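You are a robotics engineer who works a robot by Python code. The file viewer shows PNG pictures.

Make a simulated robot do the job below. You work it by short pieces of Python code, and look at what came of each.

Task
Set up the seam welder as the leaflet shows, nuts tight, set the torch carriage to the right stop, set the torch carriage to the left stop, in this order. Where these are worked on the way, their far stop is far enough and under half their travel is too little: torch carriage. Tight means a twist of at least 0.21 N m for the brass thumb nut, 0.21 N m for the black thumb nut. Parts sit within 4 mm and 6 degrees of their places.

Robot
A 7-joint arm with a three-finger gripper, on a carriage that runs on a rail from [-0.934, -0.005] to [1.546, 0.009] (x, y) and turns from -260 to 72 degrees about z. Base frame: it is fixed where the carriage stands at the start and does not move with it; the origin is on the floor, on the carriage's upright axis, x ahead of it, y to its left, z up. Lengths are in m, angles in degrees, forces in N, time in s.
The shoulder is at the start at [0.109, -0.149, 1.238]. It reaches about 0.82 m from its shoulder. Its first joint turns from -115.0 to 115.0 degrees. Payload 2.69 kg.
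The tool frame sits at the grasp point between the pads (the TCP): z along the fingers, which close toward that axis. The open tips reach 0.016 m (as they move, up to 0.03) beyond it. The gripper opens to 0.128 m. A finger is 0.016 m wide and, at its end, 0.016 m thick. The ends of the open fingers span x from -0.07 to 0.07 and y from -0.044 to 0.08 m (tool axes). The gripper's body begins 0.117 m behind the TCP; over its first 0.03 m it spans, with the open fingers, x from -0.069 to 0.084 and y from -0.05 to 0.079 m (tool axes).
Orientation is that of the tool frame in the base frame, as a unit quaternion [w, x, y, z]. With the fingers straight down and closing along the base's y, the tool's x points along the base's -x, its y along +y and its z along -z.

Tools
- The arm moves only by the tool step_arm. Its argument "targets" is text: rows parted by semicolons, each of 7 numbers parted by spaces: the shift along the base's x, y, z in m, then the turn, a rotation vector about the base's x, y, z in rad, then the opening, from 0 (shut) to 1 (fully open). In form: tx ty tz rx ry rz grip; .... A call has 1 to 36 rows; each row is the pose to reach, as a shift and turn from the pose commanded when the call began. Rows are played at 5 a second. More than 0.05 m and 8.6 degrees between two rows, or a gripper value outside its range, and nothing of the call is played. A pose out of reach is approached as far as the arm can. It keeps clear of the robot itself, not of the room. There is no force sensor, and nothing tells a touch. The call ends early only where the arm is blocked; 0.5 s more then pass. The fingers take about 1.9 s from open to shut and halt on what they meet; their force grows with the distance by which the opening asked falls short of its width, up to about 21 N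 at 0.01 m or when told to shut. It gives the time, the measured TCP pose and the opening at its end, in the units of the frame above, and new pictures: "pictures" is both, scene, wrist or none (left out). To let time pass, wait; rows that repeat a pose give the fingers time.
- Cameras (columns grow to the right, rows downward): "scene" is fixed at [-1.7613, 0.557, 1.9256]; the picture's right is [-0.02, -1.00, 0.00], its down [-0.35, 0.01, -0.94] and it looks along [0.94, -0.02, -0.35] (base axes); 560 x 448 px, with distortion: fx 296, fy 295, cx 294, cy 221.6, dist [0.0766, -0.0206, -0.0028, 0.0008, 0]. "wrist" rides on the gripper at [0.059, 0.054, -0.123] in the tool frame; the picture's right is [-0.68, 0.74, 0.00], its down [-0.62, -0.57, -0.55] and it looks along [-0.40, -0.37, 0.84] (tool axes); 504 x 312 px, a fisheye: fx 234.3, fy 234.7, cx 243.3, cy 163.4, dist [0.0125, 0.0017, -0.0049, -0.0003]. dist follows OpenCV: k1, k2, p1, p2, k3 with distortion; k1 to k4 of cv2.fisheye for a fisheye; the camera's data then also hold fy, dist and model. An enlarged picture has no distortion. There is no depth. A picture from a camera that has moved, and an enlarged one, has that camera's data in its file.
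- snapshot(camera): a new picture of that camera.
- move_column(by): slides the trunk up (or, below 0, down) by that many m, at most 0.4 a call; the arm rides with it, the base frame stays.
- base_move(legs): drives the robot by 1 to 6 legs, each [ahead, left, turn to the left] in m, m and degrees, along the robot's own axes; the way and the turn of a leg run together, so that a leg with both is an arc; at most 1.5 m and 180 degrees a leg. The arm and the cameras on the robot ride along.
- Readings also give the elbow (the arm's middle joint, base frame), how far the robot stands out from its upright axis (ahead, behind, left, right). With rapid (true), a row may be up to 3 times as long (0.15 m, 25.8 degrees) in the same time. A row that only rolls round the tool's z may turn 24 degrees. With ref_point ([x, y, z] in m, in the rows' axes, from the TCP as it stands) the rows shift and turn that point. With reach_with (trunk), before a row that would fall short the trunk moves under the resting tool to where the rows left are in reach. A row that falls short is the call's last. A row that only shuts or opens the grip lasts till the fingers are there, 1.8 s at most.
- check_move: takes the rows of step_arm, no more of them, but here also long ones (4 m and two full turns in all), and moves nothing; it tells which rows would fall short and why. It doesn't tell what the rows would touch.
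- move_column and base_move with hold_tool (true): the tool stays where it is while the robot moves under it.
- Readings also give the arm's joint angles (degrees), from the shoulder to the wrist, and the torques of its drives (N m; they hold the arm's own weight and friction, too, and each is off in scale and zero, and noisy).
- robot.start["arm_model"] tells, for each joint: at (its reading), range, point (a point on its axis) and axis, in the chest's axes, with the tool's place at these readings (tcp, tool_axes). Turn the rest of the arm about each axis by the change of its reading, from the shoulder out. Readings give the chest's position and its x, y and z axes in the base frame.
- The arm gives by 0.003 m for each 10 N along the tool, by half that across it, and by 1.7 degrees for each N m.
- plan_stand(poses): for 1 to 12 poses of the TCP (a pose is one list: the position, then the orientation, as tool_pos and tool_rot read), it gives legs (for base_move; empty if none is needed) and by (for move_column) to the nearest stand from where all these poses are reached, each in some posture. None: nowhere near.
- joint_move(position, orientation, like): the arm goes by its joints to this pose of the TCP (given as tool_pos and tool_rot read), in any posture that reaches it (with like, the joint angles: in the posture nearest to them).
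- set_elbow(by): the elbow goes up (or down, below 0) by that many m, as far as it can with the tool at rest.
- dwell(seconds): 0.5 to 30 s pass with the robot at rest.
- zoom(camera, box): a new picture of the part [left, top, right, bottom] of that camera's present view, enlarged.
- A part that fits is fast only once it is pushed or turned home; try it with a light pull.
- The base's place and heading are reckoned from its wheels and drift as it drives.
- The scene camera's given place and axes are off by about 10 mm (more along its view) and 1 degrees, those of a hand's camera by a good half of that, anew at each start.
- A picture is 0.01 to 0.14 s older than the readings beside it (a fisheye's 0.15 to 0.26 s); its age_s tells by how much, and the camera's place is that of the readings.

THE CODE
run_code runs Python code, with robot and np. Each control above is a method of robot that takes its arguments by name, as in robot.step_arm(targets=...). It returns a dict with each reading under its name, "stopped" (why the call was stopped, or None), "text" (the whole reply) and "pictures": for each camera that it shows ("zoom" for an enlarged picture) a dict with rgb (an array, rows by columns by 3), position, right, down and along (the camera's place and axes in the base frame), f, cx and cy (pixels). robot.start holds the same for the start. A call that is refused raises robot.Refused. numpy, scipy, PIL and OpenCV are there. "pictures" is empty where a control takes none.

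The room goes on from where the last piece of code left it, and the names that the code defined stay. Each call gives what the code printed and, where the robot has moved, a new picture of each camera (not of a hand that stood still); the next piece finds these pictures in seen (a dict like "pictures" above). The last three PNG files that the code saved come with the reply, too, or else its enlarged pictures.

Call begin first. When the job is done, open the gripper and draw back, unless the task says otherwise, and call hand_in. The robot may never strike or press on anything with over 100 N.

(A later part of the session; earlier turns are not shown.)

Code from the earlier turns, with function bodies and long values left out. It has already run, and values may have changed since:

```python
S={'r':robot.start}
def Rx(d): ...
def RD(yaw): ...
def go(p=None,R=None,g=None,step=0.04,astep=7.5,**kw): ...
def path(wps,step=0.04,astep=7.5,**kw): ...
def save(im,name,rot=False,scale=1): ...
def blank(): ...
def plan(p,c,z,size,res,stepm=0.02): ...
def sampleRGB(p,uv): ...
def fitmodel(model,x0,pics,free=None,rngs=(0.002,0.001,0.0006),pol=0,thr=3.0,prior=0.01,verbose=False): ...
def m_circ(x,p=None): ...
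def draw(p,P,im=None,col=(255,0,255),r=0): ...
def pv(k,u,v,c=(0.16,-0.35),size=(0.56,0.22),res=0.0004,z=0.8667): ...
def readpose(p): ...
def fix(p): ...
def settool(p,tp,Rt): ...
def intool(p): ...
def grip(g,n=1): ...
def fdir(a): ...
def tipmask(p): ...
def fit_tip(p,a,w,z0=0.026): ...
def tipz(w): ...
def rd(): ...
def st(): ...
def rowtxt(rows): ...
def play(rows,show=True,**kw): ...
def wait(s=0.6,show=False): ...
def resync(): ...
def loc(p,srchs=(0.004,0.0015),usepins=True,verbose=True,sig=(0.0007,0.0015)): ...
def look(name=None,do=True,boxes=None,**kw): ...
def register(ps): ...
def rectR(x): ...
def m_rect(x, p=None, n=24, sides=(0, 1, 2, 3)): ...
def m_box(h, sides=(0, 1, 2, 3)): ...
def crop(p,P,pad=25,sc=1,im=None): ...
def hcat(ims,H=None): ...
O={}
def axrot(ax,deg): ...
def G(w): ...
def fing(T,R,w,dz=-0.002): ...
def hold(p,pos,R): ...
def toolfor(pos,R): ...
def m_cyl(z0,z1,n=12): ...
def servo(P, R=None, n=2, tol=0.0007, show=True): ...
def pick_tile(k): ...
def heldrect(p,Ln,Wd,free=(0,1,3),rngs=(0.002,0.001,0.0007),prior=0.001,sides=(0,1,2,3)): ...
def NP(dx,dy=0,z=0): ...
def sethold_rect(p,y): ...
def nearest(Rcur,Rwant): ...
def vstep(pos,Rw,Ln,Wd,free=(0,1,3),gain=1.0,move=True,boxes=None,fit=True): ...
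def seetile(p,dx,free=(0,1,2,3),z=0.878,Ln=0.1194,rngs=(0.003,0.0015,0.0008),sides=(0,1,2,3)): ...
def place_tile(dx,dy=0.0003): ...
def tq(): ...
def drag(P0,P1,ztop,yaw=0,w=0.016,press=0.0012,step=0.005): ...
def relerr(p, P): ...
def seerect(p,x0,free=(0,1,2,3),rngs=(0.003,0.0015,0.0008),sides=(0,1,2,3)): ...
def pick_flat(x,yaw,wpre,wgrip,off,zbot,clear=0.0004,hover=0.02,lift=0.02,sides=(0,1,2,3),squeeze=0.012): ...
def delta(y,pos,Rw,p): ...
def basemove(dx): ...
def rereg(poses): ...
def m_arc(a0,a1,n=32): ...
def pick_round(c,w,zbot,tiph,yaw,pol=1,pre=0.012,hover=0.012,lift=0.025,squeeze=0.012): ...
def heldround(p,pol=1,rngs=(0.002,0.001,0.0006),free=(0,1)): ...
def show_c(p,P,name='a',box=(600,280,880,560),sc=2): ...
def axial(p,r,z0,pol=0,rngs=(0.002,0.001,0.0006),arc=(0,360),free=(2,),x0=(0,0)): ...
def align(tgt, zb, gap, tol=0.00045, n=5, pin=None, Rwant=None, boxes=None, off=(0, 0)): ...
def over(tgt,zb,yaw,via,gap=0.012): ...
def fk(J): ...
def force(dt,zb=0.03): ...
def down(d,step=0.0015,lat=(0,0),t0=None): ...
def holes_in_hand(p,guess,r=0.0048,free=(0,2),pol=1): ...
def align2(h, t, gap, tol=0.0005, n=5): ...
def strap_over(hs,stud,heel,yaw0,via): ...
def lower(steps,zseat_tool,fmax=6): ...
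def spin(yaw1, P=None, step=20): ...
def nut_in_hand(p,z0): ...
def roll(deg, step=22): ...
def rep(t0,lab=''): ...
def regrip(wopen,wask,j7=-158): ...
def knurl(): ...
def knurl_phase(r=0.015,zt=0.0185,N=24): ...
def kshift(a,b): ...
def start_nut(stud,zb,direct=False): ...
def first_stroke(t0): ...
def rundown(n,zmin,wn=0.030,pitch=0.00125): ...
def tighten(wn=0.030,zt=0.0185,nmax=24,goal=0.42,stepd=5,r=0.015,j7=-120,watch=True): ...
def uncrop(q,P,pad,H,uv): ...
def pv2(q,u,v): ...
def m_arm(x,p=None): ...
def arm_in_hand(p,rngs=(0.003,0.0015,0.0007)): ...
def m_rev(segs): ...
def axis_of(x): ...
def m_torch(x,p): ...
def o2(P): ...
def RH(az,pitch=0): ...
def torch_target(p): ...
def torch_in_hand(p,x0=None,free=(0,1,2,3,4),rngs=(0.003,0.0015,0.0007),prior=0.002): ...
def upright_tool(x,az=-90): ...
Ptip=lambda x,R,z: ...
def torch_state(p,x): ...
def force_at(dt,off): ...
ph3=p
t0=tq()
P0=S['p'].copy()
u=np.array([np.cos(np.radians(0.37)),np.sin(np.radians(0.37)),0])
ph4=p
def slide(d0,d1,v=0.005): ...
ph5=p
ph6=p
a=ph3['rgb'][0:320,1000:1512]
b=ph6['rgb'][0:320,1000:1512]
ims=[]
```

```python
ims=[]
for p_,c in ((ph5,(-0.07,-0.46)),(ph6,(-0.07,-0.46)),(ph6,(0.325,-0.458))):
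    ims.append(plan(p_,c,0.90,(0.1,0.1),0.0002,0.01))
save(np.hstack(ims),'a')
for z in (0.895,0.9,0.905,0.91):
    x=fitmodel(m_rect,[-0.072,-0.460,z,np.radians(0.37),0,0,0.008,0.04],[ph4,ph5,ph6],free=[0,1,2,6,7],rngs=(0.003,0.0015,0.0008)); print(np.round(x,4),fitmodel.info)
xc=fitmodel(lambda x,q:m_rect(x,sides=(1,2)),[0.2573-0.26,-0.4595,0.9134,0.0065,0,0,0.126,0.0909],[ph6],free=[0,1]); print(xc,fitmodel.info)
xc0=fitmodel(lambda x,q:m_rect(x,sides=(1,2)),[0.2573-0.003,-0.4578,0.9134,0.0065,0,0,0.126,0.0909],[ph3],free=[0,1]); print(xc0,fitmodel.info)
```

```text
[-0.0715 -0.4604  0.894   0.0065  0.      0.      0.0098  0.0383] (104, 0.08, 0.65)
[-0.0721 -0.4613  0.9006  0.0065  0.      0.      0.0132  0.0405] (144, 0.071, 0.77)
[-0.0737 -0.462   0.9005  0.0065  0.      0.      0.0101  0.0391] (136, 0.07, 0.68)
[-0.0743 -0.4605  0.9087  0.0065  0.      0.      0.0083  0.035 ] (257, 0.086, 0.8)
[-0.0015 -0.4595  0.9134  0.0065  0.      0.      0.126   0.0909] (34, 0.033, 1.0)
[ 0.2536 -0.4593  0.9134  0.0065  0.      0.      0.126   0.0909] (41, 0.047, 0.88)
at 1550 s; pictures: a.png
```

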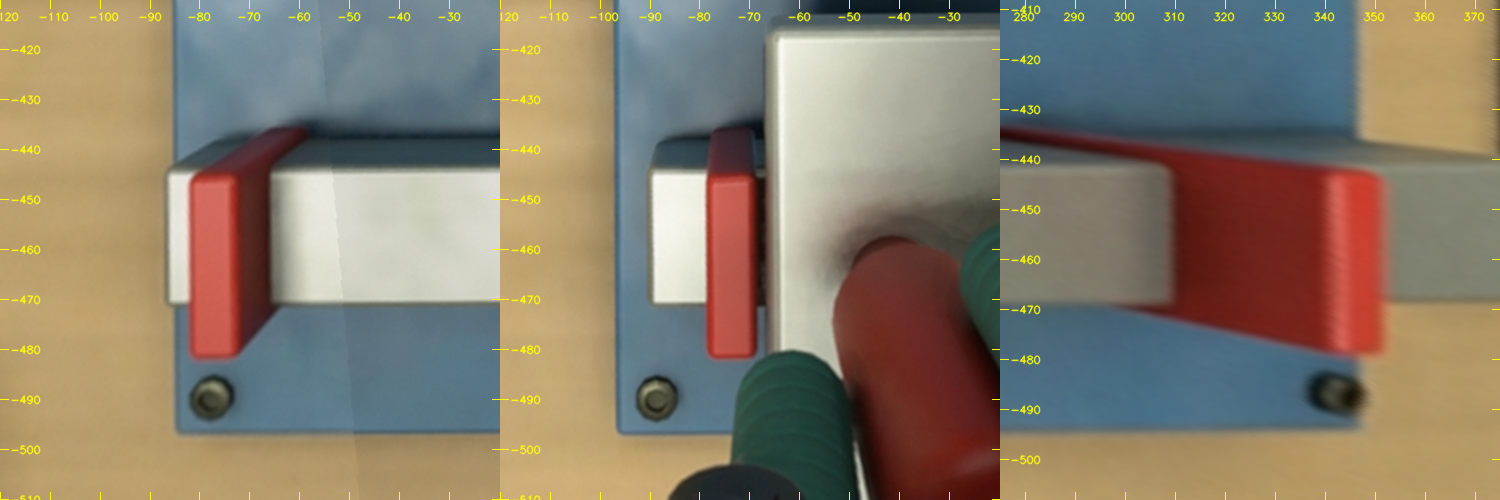

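```python
d=0.259
go(P0-u*d,step=0.002,show=False); wait(); st(); print(force(tq()-t0))
grip(G(0.042),1); wait(2); st()
p=look('h7'); print(p['T'])
x=fitmodel(m_cyl(0.925,0.955),[-0.044,-0.4595,1,0.0127],[p],free=[0,1],rngs=(0.003,0.002,0.001)); print(x,fitmodel.info)
xc=fitmodel(lambda x,q:m_rect(x,sides=(1,2)),[-0.0015,-0.4595,0.9134,0.0065,0,0,0.126,0.0909],[p],free=[0,1]); print(xc,fitmodel.info)
ph7=p; blank()
```

```text
t=1552 pos [-0.0424 -0.4607  0.991 ] err [ 3.9 -1.5 -1. ] [ 0.1 -0.  -0. ] yaw -30.0 w 0.0256 J [ 13  96  51  78 -16  60 -94] 
[ 2.65 -1.04 -0.81  0.02]
t=1554 pos [-0.0443 -0.4603  0.9924] err [ 2.  -1.1  0.4] [ 0.1 -0.   0.1] yaw -29.9 w 0.0417 J [ 13  96  51  78 -16  60 -94] 
loc n=14+3 res 0.10 d [-0.38  1.15  0.49] [-0.06  0.01  0.08]
[-0.0447 -0.4591  0.9929]
[-0.0439 -0.459   1.      0.0127] (24, 0.047, 0.71)
[-0.0015 -0.4596  0.9134  0.0065  0.      0.      0.126   0.0909] (42, 0.031, 1.0)
at 1554 s; pictures: scene, wrist
```

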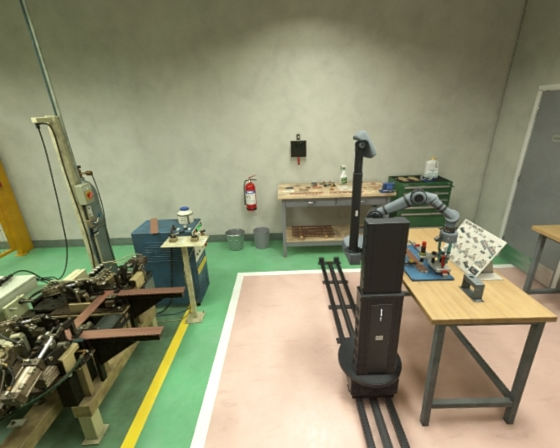

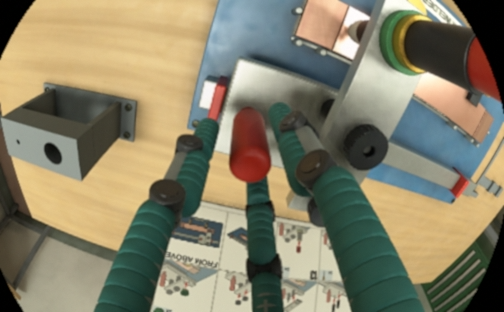

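```python
grip(G(0.021),1); wait(); st(); t0=tq()
for d1 in (0.22,0.17,0.12,0.07,0.03,0.008):
    f=slide(d,d1); d=d1
    if np.linalg.norm(f[:3])>15: break
for k in range(14):
    if np.linalg.norm(f[:3])>12.5: break
    d-=0.002; x0=rd()[0][0]
    go(P0-u*d,step=0.001,show=False); wait(); f=force(tq()-t0); print('d %.3f moved %.1f x %.4f'%(d,(rd()[0][0]-x0)*1000,rd()[0][0]),f)
st()
p=look('h8'); print(p['T'])
xc=fitmodel(lambda x,q:m_rect(x,sides=(1,2)),[0.2573,-0.4578,0.9134,0.0065,0,0,0.126,0.0909],[p],free=[0,1]); print(xc,fitmodel.info)
ph8=p; blank()
```

```text
t=1556 pos [-0.0425 -0.4605  0.9926] err [ 3.8 -1.3  0.6] [ 0.1 -0.1  0.1] yaw -29.9 w 0.0263 J [ 13  96  51  78 -16  60 -95] 
t=1559 pos [-0.0077 -0.459   0.9921] err [-0.4 -0.1  0.1] [-0.2  0.3 -0. ] yaw -30.0 w 0.0255 J [ 10  94  50  79 -16  59 -89] 
 F [-6.42 -0.17  0.21  0.07]
t=1562 pos [ 0.0413 -0.4588  0.9925] err [-1.4 -0.2  0.5] [-0.2  0.3 -0. ] yaw -30.0 w 0.0255 J [  7  91  50  79 -16  59 -83] 
 F [-6.64 -0.33  0.5   0.05]
t=1566 pos [ 0.0919 -0.4592  0.9927] err [-0.8 -0.9  0.7] [ 0.2  0.4 -0. ] yaw -30.0 w 0.0255 J [  5  87  51  78 -16  60 -77] 
 F [-6.76  0.91  0.02  0.02]
t=1570 pos [ 0.1424 -0.4592  0.993 ] err [-0.3 -1.3  1. ] [ 0.2  0.4 -0. ] yaw -30.0 w 0.0255 J [  3  82  52  76 -17  61 -71] 
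 F [-6.61 -0.68  0.09  0.05]
t=1573 pos [ 0.1811 -0.4588  0.9939] err [-1.6 -1.1  1.9] [ 0.2  0.4 -0. ] yaw -30.0 w 0.0255 J [  3  77  53  73 -17  63 -66] 
 F [-6.38 -1.08 -0.43 -0.  ]
t=1575 pos [ 0.2042 -0.4589  0.9934] err [-0.5 -1.3  1.4] [ 0.2  0.4 -0. ] yaw -30.0 w 0.0255 J [  4  74  54  72 -18  64 -64] 
 F [-6.3   0.44 -0.02  0.02]
d 0.006 moved 2.2 x 0.2064 [-6.44 -1.22  0.03  0.04]
d 0.004 moved 1.6 x 0.2080 [-6.34  0.57  0.09  0.02]
d 0.002 moved 1.8 x 0.2098 [-6.46  0.46 -0.33  0.05]
d 0.000 moved 1.9 x 0.2117 [-6.46  0.54 -0.06  0.03]
d -0.002 moved 3.1 x 0.2148 [-6.45  0.66 -0.44  0.  ]
d -0.004 moved 0.9 x 0.2157 [-6.4  -0.89 -0.74 -0.01]
d -0.006 moved 1.8 x 0.2175 [-7.11 -0.64 -0.8  -0.01]
d -0.008 moved 0.1 x 0.2176 [-9.49 -0.29 -0.87 -0.02]
d -0.010 moved 0.1 x 0.2177 [-12.69  -0.    -0.89  -0.  ]
t=1586 pos [ 0.2177 -0.4588  0.9915] err [-5.  -1.3 -0.5] [ 0.1  0.6 -0.1] yaw -30.1 w 0.0255 J [  4  72  54  70 -18  65 -62] 
loc n=18+1 res 0.09 d [-1.31  0.13  1.16] [ 0.04 -0.04 -0.02]
[ 0.2164 -0.4586  0.9927]
[ 0.2581 -0.4593  0.9134  0.0065  0.      0.      0.126   0.0909] (34, 0.033, 1.0)
at 1586 s; pictures: scene, wrist
```

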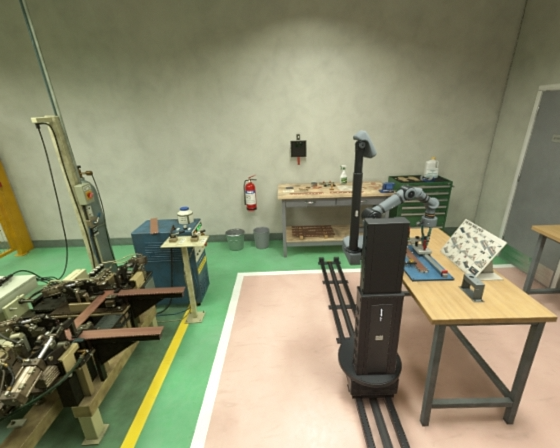

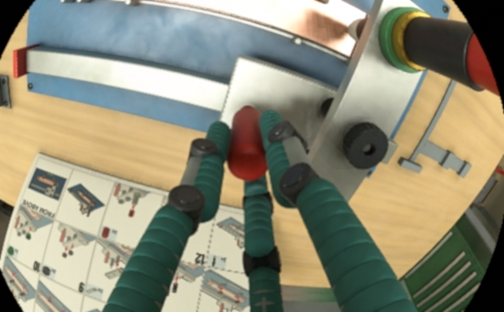

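```python
d=-0.0045
go(P0-u*d,step=0.002,show=False); wait(); st(); print(force(tq()-t0))
grip(G(0.046),1); wait(); st()
path([((S['p'][0]-0.001,S['p'][1],1.04),None,None,0.01),((S['p'][0]-0.005,S['p'][1],1.14),None,None,0.025)],show=False); wait(); 
go((0.19,-0.40,1.16),g=1,step=0.025,show=False); grip(1,1); wait(); st()
p=look('h9'); print(p['T'])
x=fitmodel(m_cyl(0.96,0.99),O['handle'],[p],free=[0,1],rngs=(0.003,0.002,0.001)); print(x,fitmodel.info)
ph9=p
save(p['rgb'],'a'); blank()
```

```text
t=1587 pos [ 0.2175 -0.4588  0.9916] err [ 0.3 -1.3 -0.4] [ 0.1  0.2 -0. ] yaw -30.0 w 0.0255 J [  4  72  54  71 -18  65 -63] 
[-5.08 -1.14 -0.95 -0.02]
t=1588 pos [ 0.2191 -0.4583  0.9934] err [ 1.9 -0.8  1.4] [ 0.1  0.2 -0. ] yaw -30.0 w 0.0457 J [  4  72  54  71 -18  65 -62] 
t=1594 pos [ 0.1917 -0.4015  1.16  ] err [ 1.7 -1.5  0. ] [ 0.1  0.1 -0. ] yaw -30.0 w 0.1276 J [  6  71  28  77 -27  90 -73] 
loc n=33+4 res 0.10 d [-0.69 -0.33  0.64] [0.09 0.08 0.05]
[ 0.191  -0.4019  1.1606]
[ 0.2157 -0.4579  1.      0.0127] (24, 0.014, 1.0)
at 1594 s; pictures: scene, wrist
```

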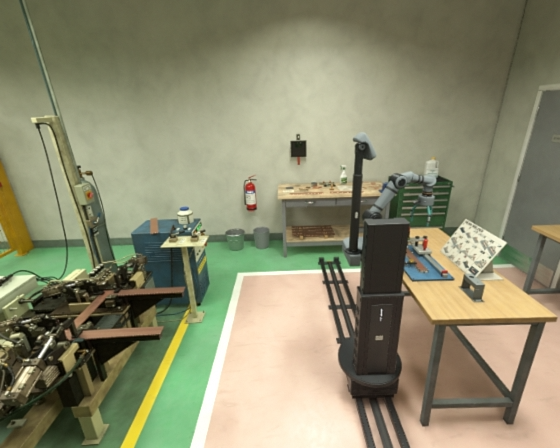

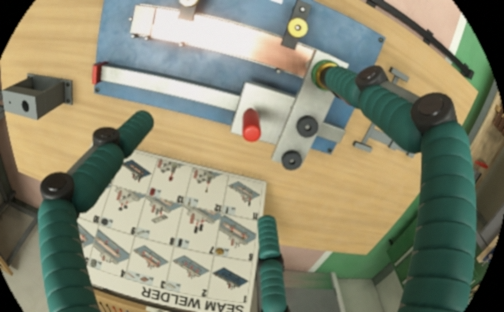

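```python
go((0.15,-0.28,1.16),Rx(-15)@RD(-47.7),1,step=0.03,show=False); wait(); st()
p=look('f1'); pf1=p
save(p['rgb'],'a',rot=True); blank()
```

```text
t=1596 pos [ 0.1523 -0.2806  1.1616] err [ 2.3 -0.6  1.6] [ 0.2 -0.1  0.1] yaw -46.6 w 0.1276 J [-22 100   4 114 -19  56 -41] 
loc n=41+3 res 0.04 d [-0.78 -0.3   0.25] [-0.   -0.01  0.03]
at 1596 s; pictures: scene, wrist
```

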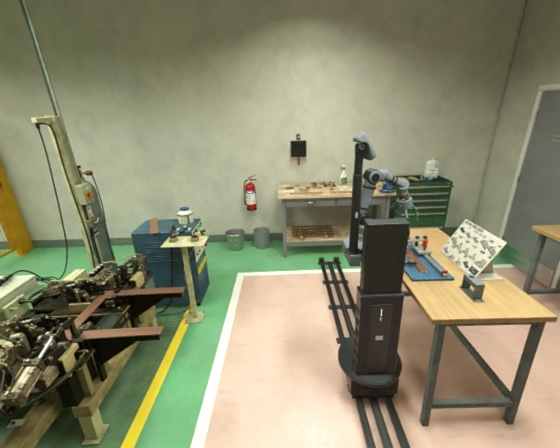

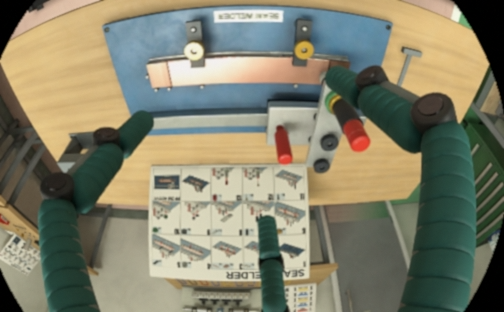

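```python
save(pf1['rgb'],'a',rot=True)
save(plan(pf1,(0.14,-0.36),0.885,(0.5,0.3),0.00035,0.04),'b',rot=False)
```

```text
at 1596 s; pictures: a.png, b.png
```

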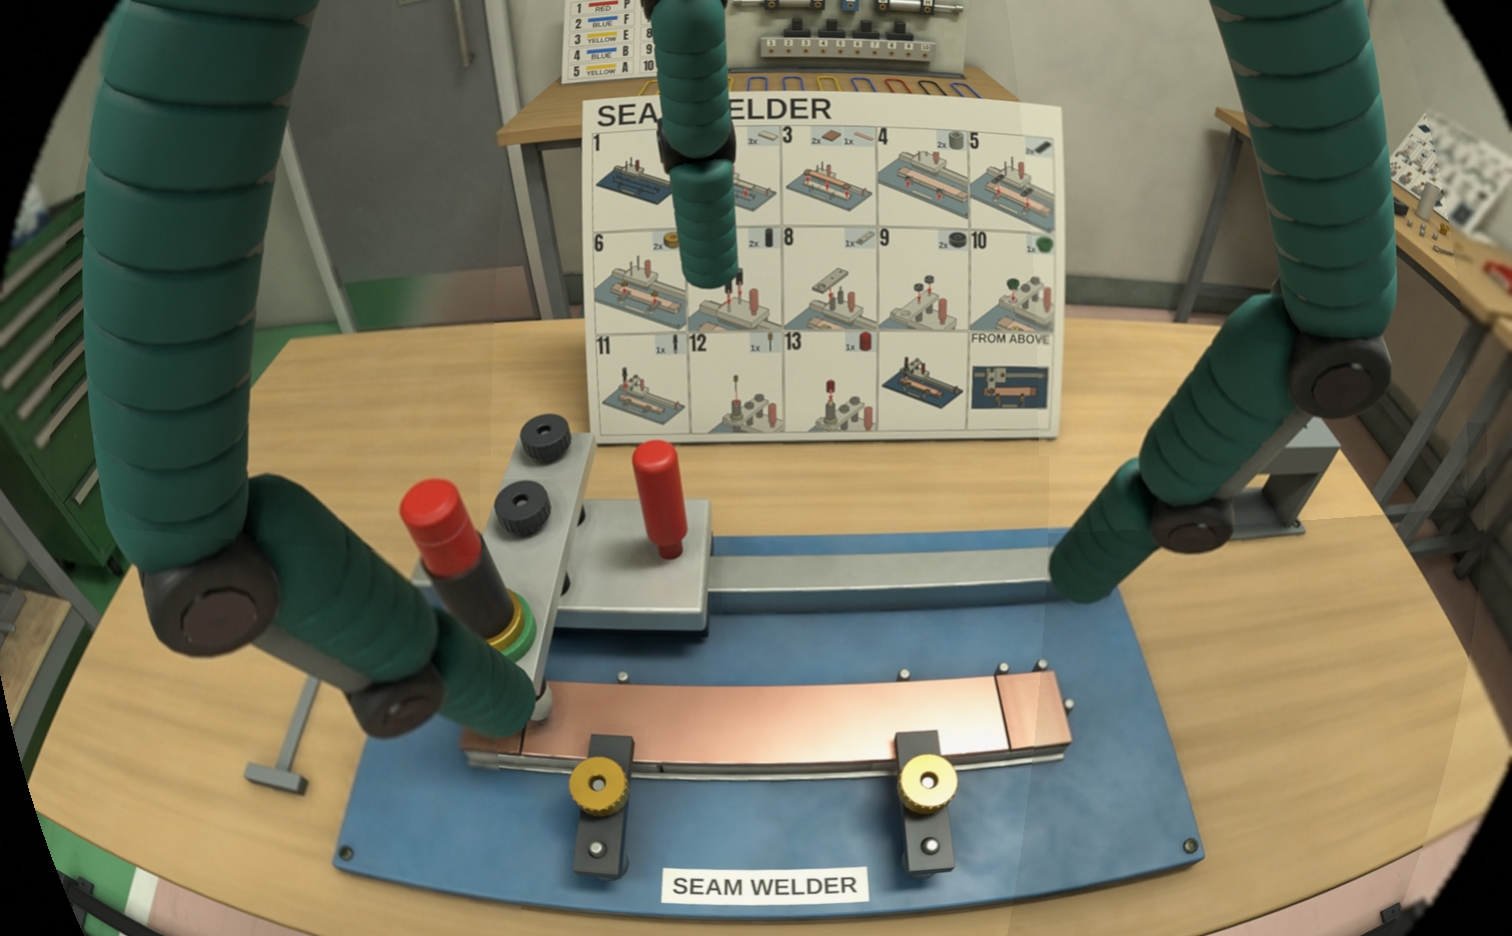

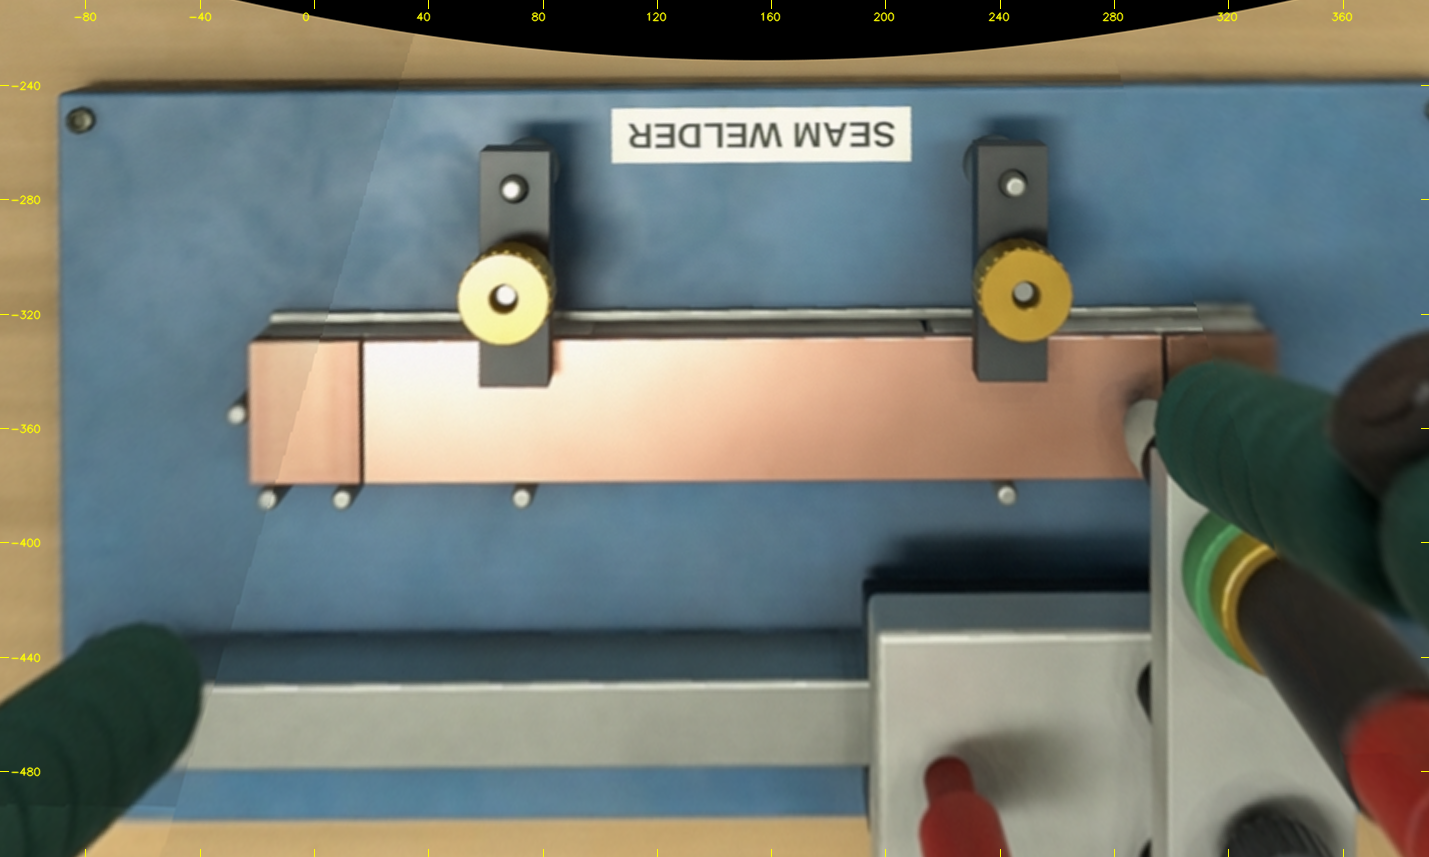

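```python
z1=robot.zoom(camera='wrist',box=[146,160,230,204])['pictures']['zoom']['rgb']
z2=robot.zoom(camera='wrist',box=[205,160,290,204])['pictures']['zoom']['rgb']
z3=robot.zoom(camera='wrist',box=[300,70,384,170])['pictures']['zoom']['rgb']
print(z1.shape,z2.shape,z3.shape)
save(z1,'a',rot=True,scale=2); save(z2,'b',rot=True,scale=2); save(z3,'c',rot=True,scale=2)
```

```text
(504, 504, 3) (504, 504, 3) (504, 504, 3)
at 1596 s; pictures: a.png, b.png, c.png
```

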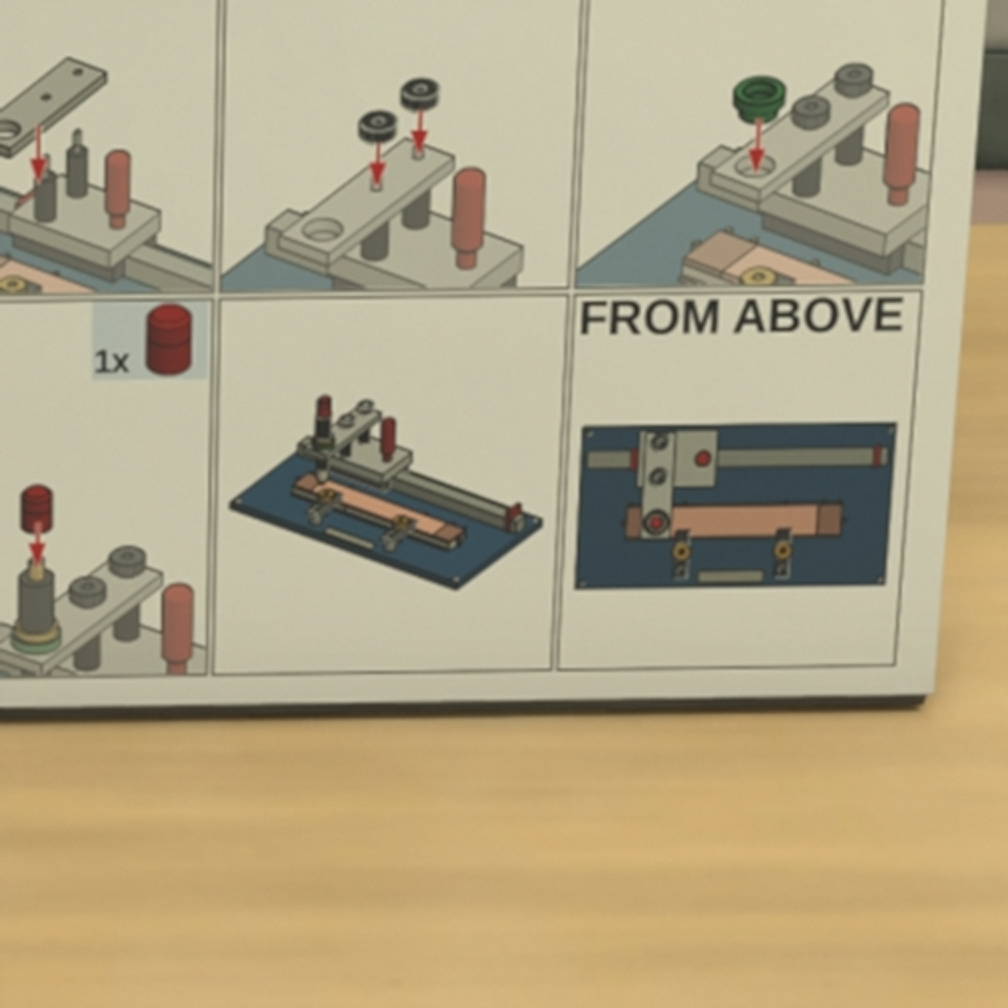

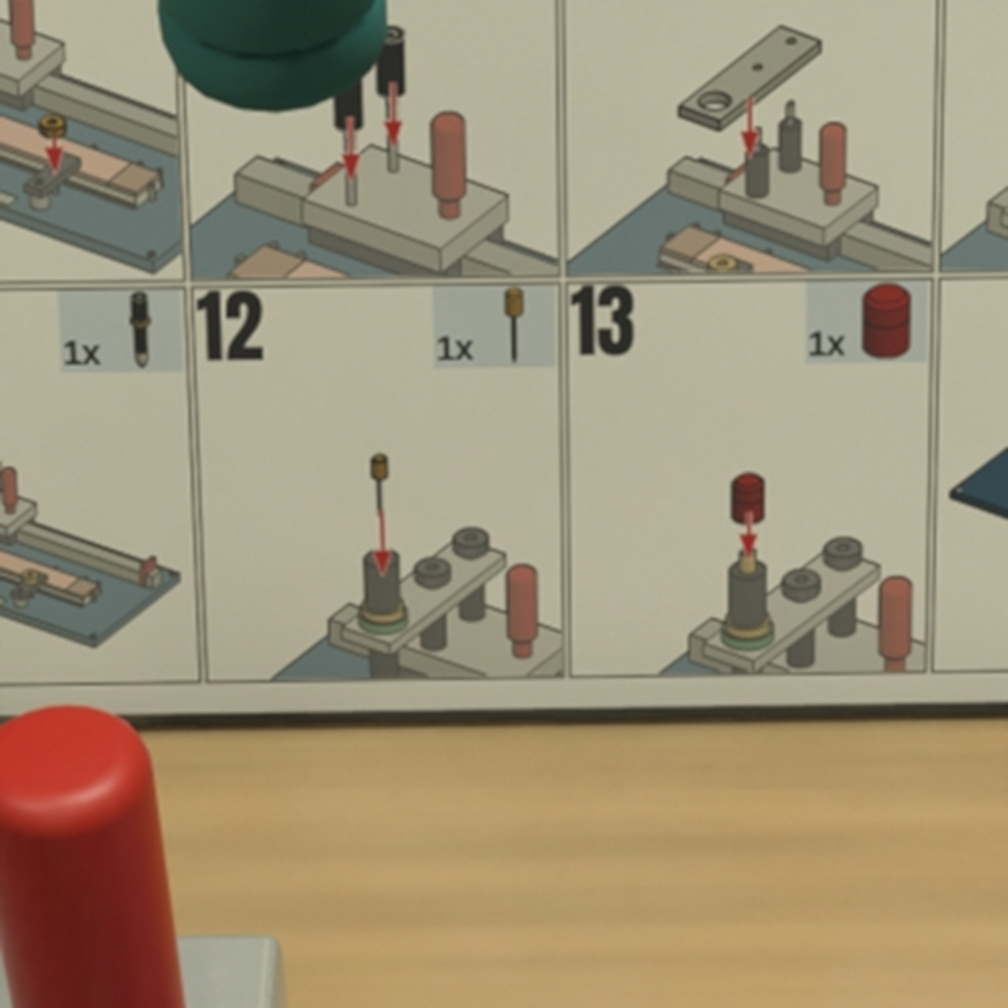

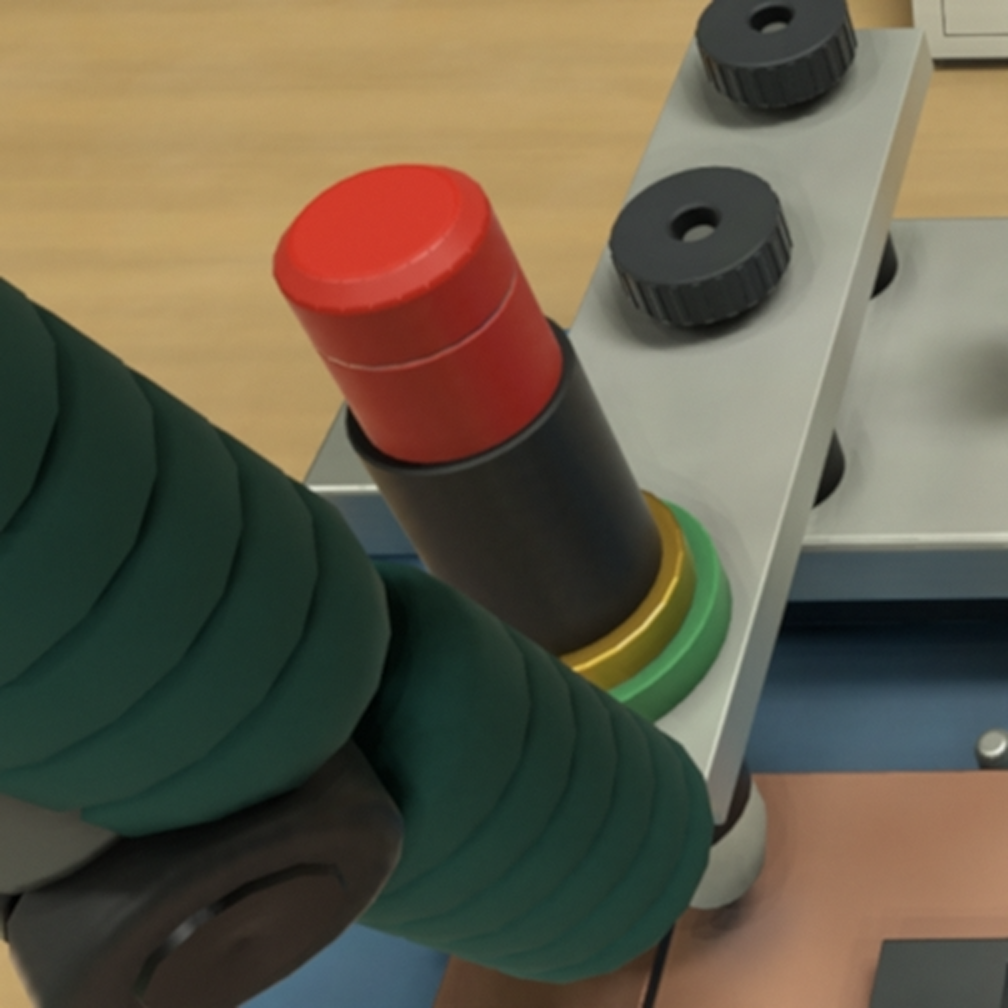

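```python
go((0.13,-0.30,1.23),RD(-47.7),1,step=0.03,show=False); wait(2); st()
p=look('f2'); 
x=fitmodel(m_cyl(0.96,0.99),O['handle'],[p],free=[0,1],rngs=(0.003,0.002,0.001)); print(x,fitmodel.info)
blank()
```

```text
t=1599 pos [ 0.1319 -0.3008  1.2327] err [ 1.9 -0.8  2.7] [ 0.1 -0.3  0.1] yaw -47.6 w 0.1276 J [ -3  88   8  88 -30 100 -68] 
loc n=40+5 res 0.05 d [-0.71  0.08 -0.08] [0.05 0.05 0.07]
[ 0.2165 -0.4601  1.      0.0127] (24, 0.013, 1.0)
at 1599 s; pictures: scene, wrist
```

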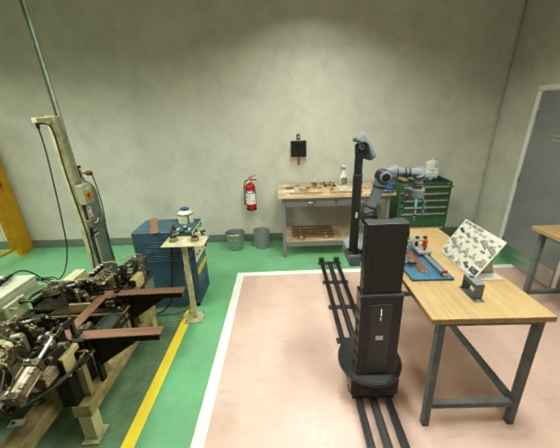

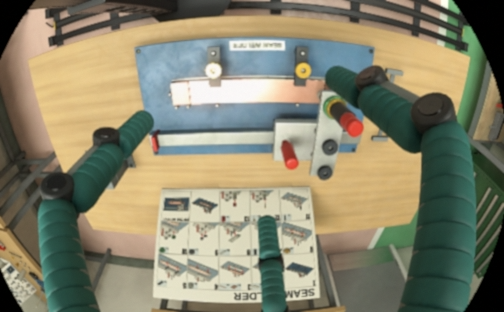

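Request:
hand_in()

```text
Handed in.
```

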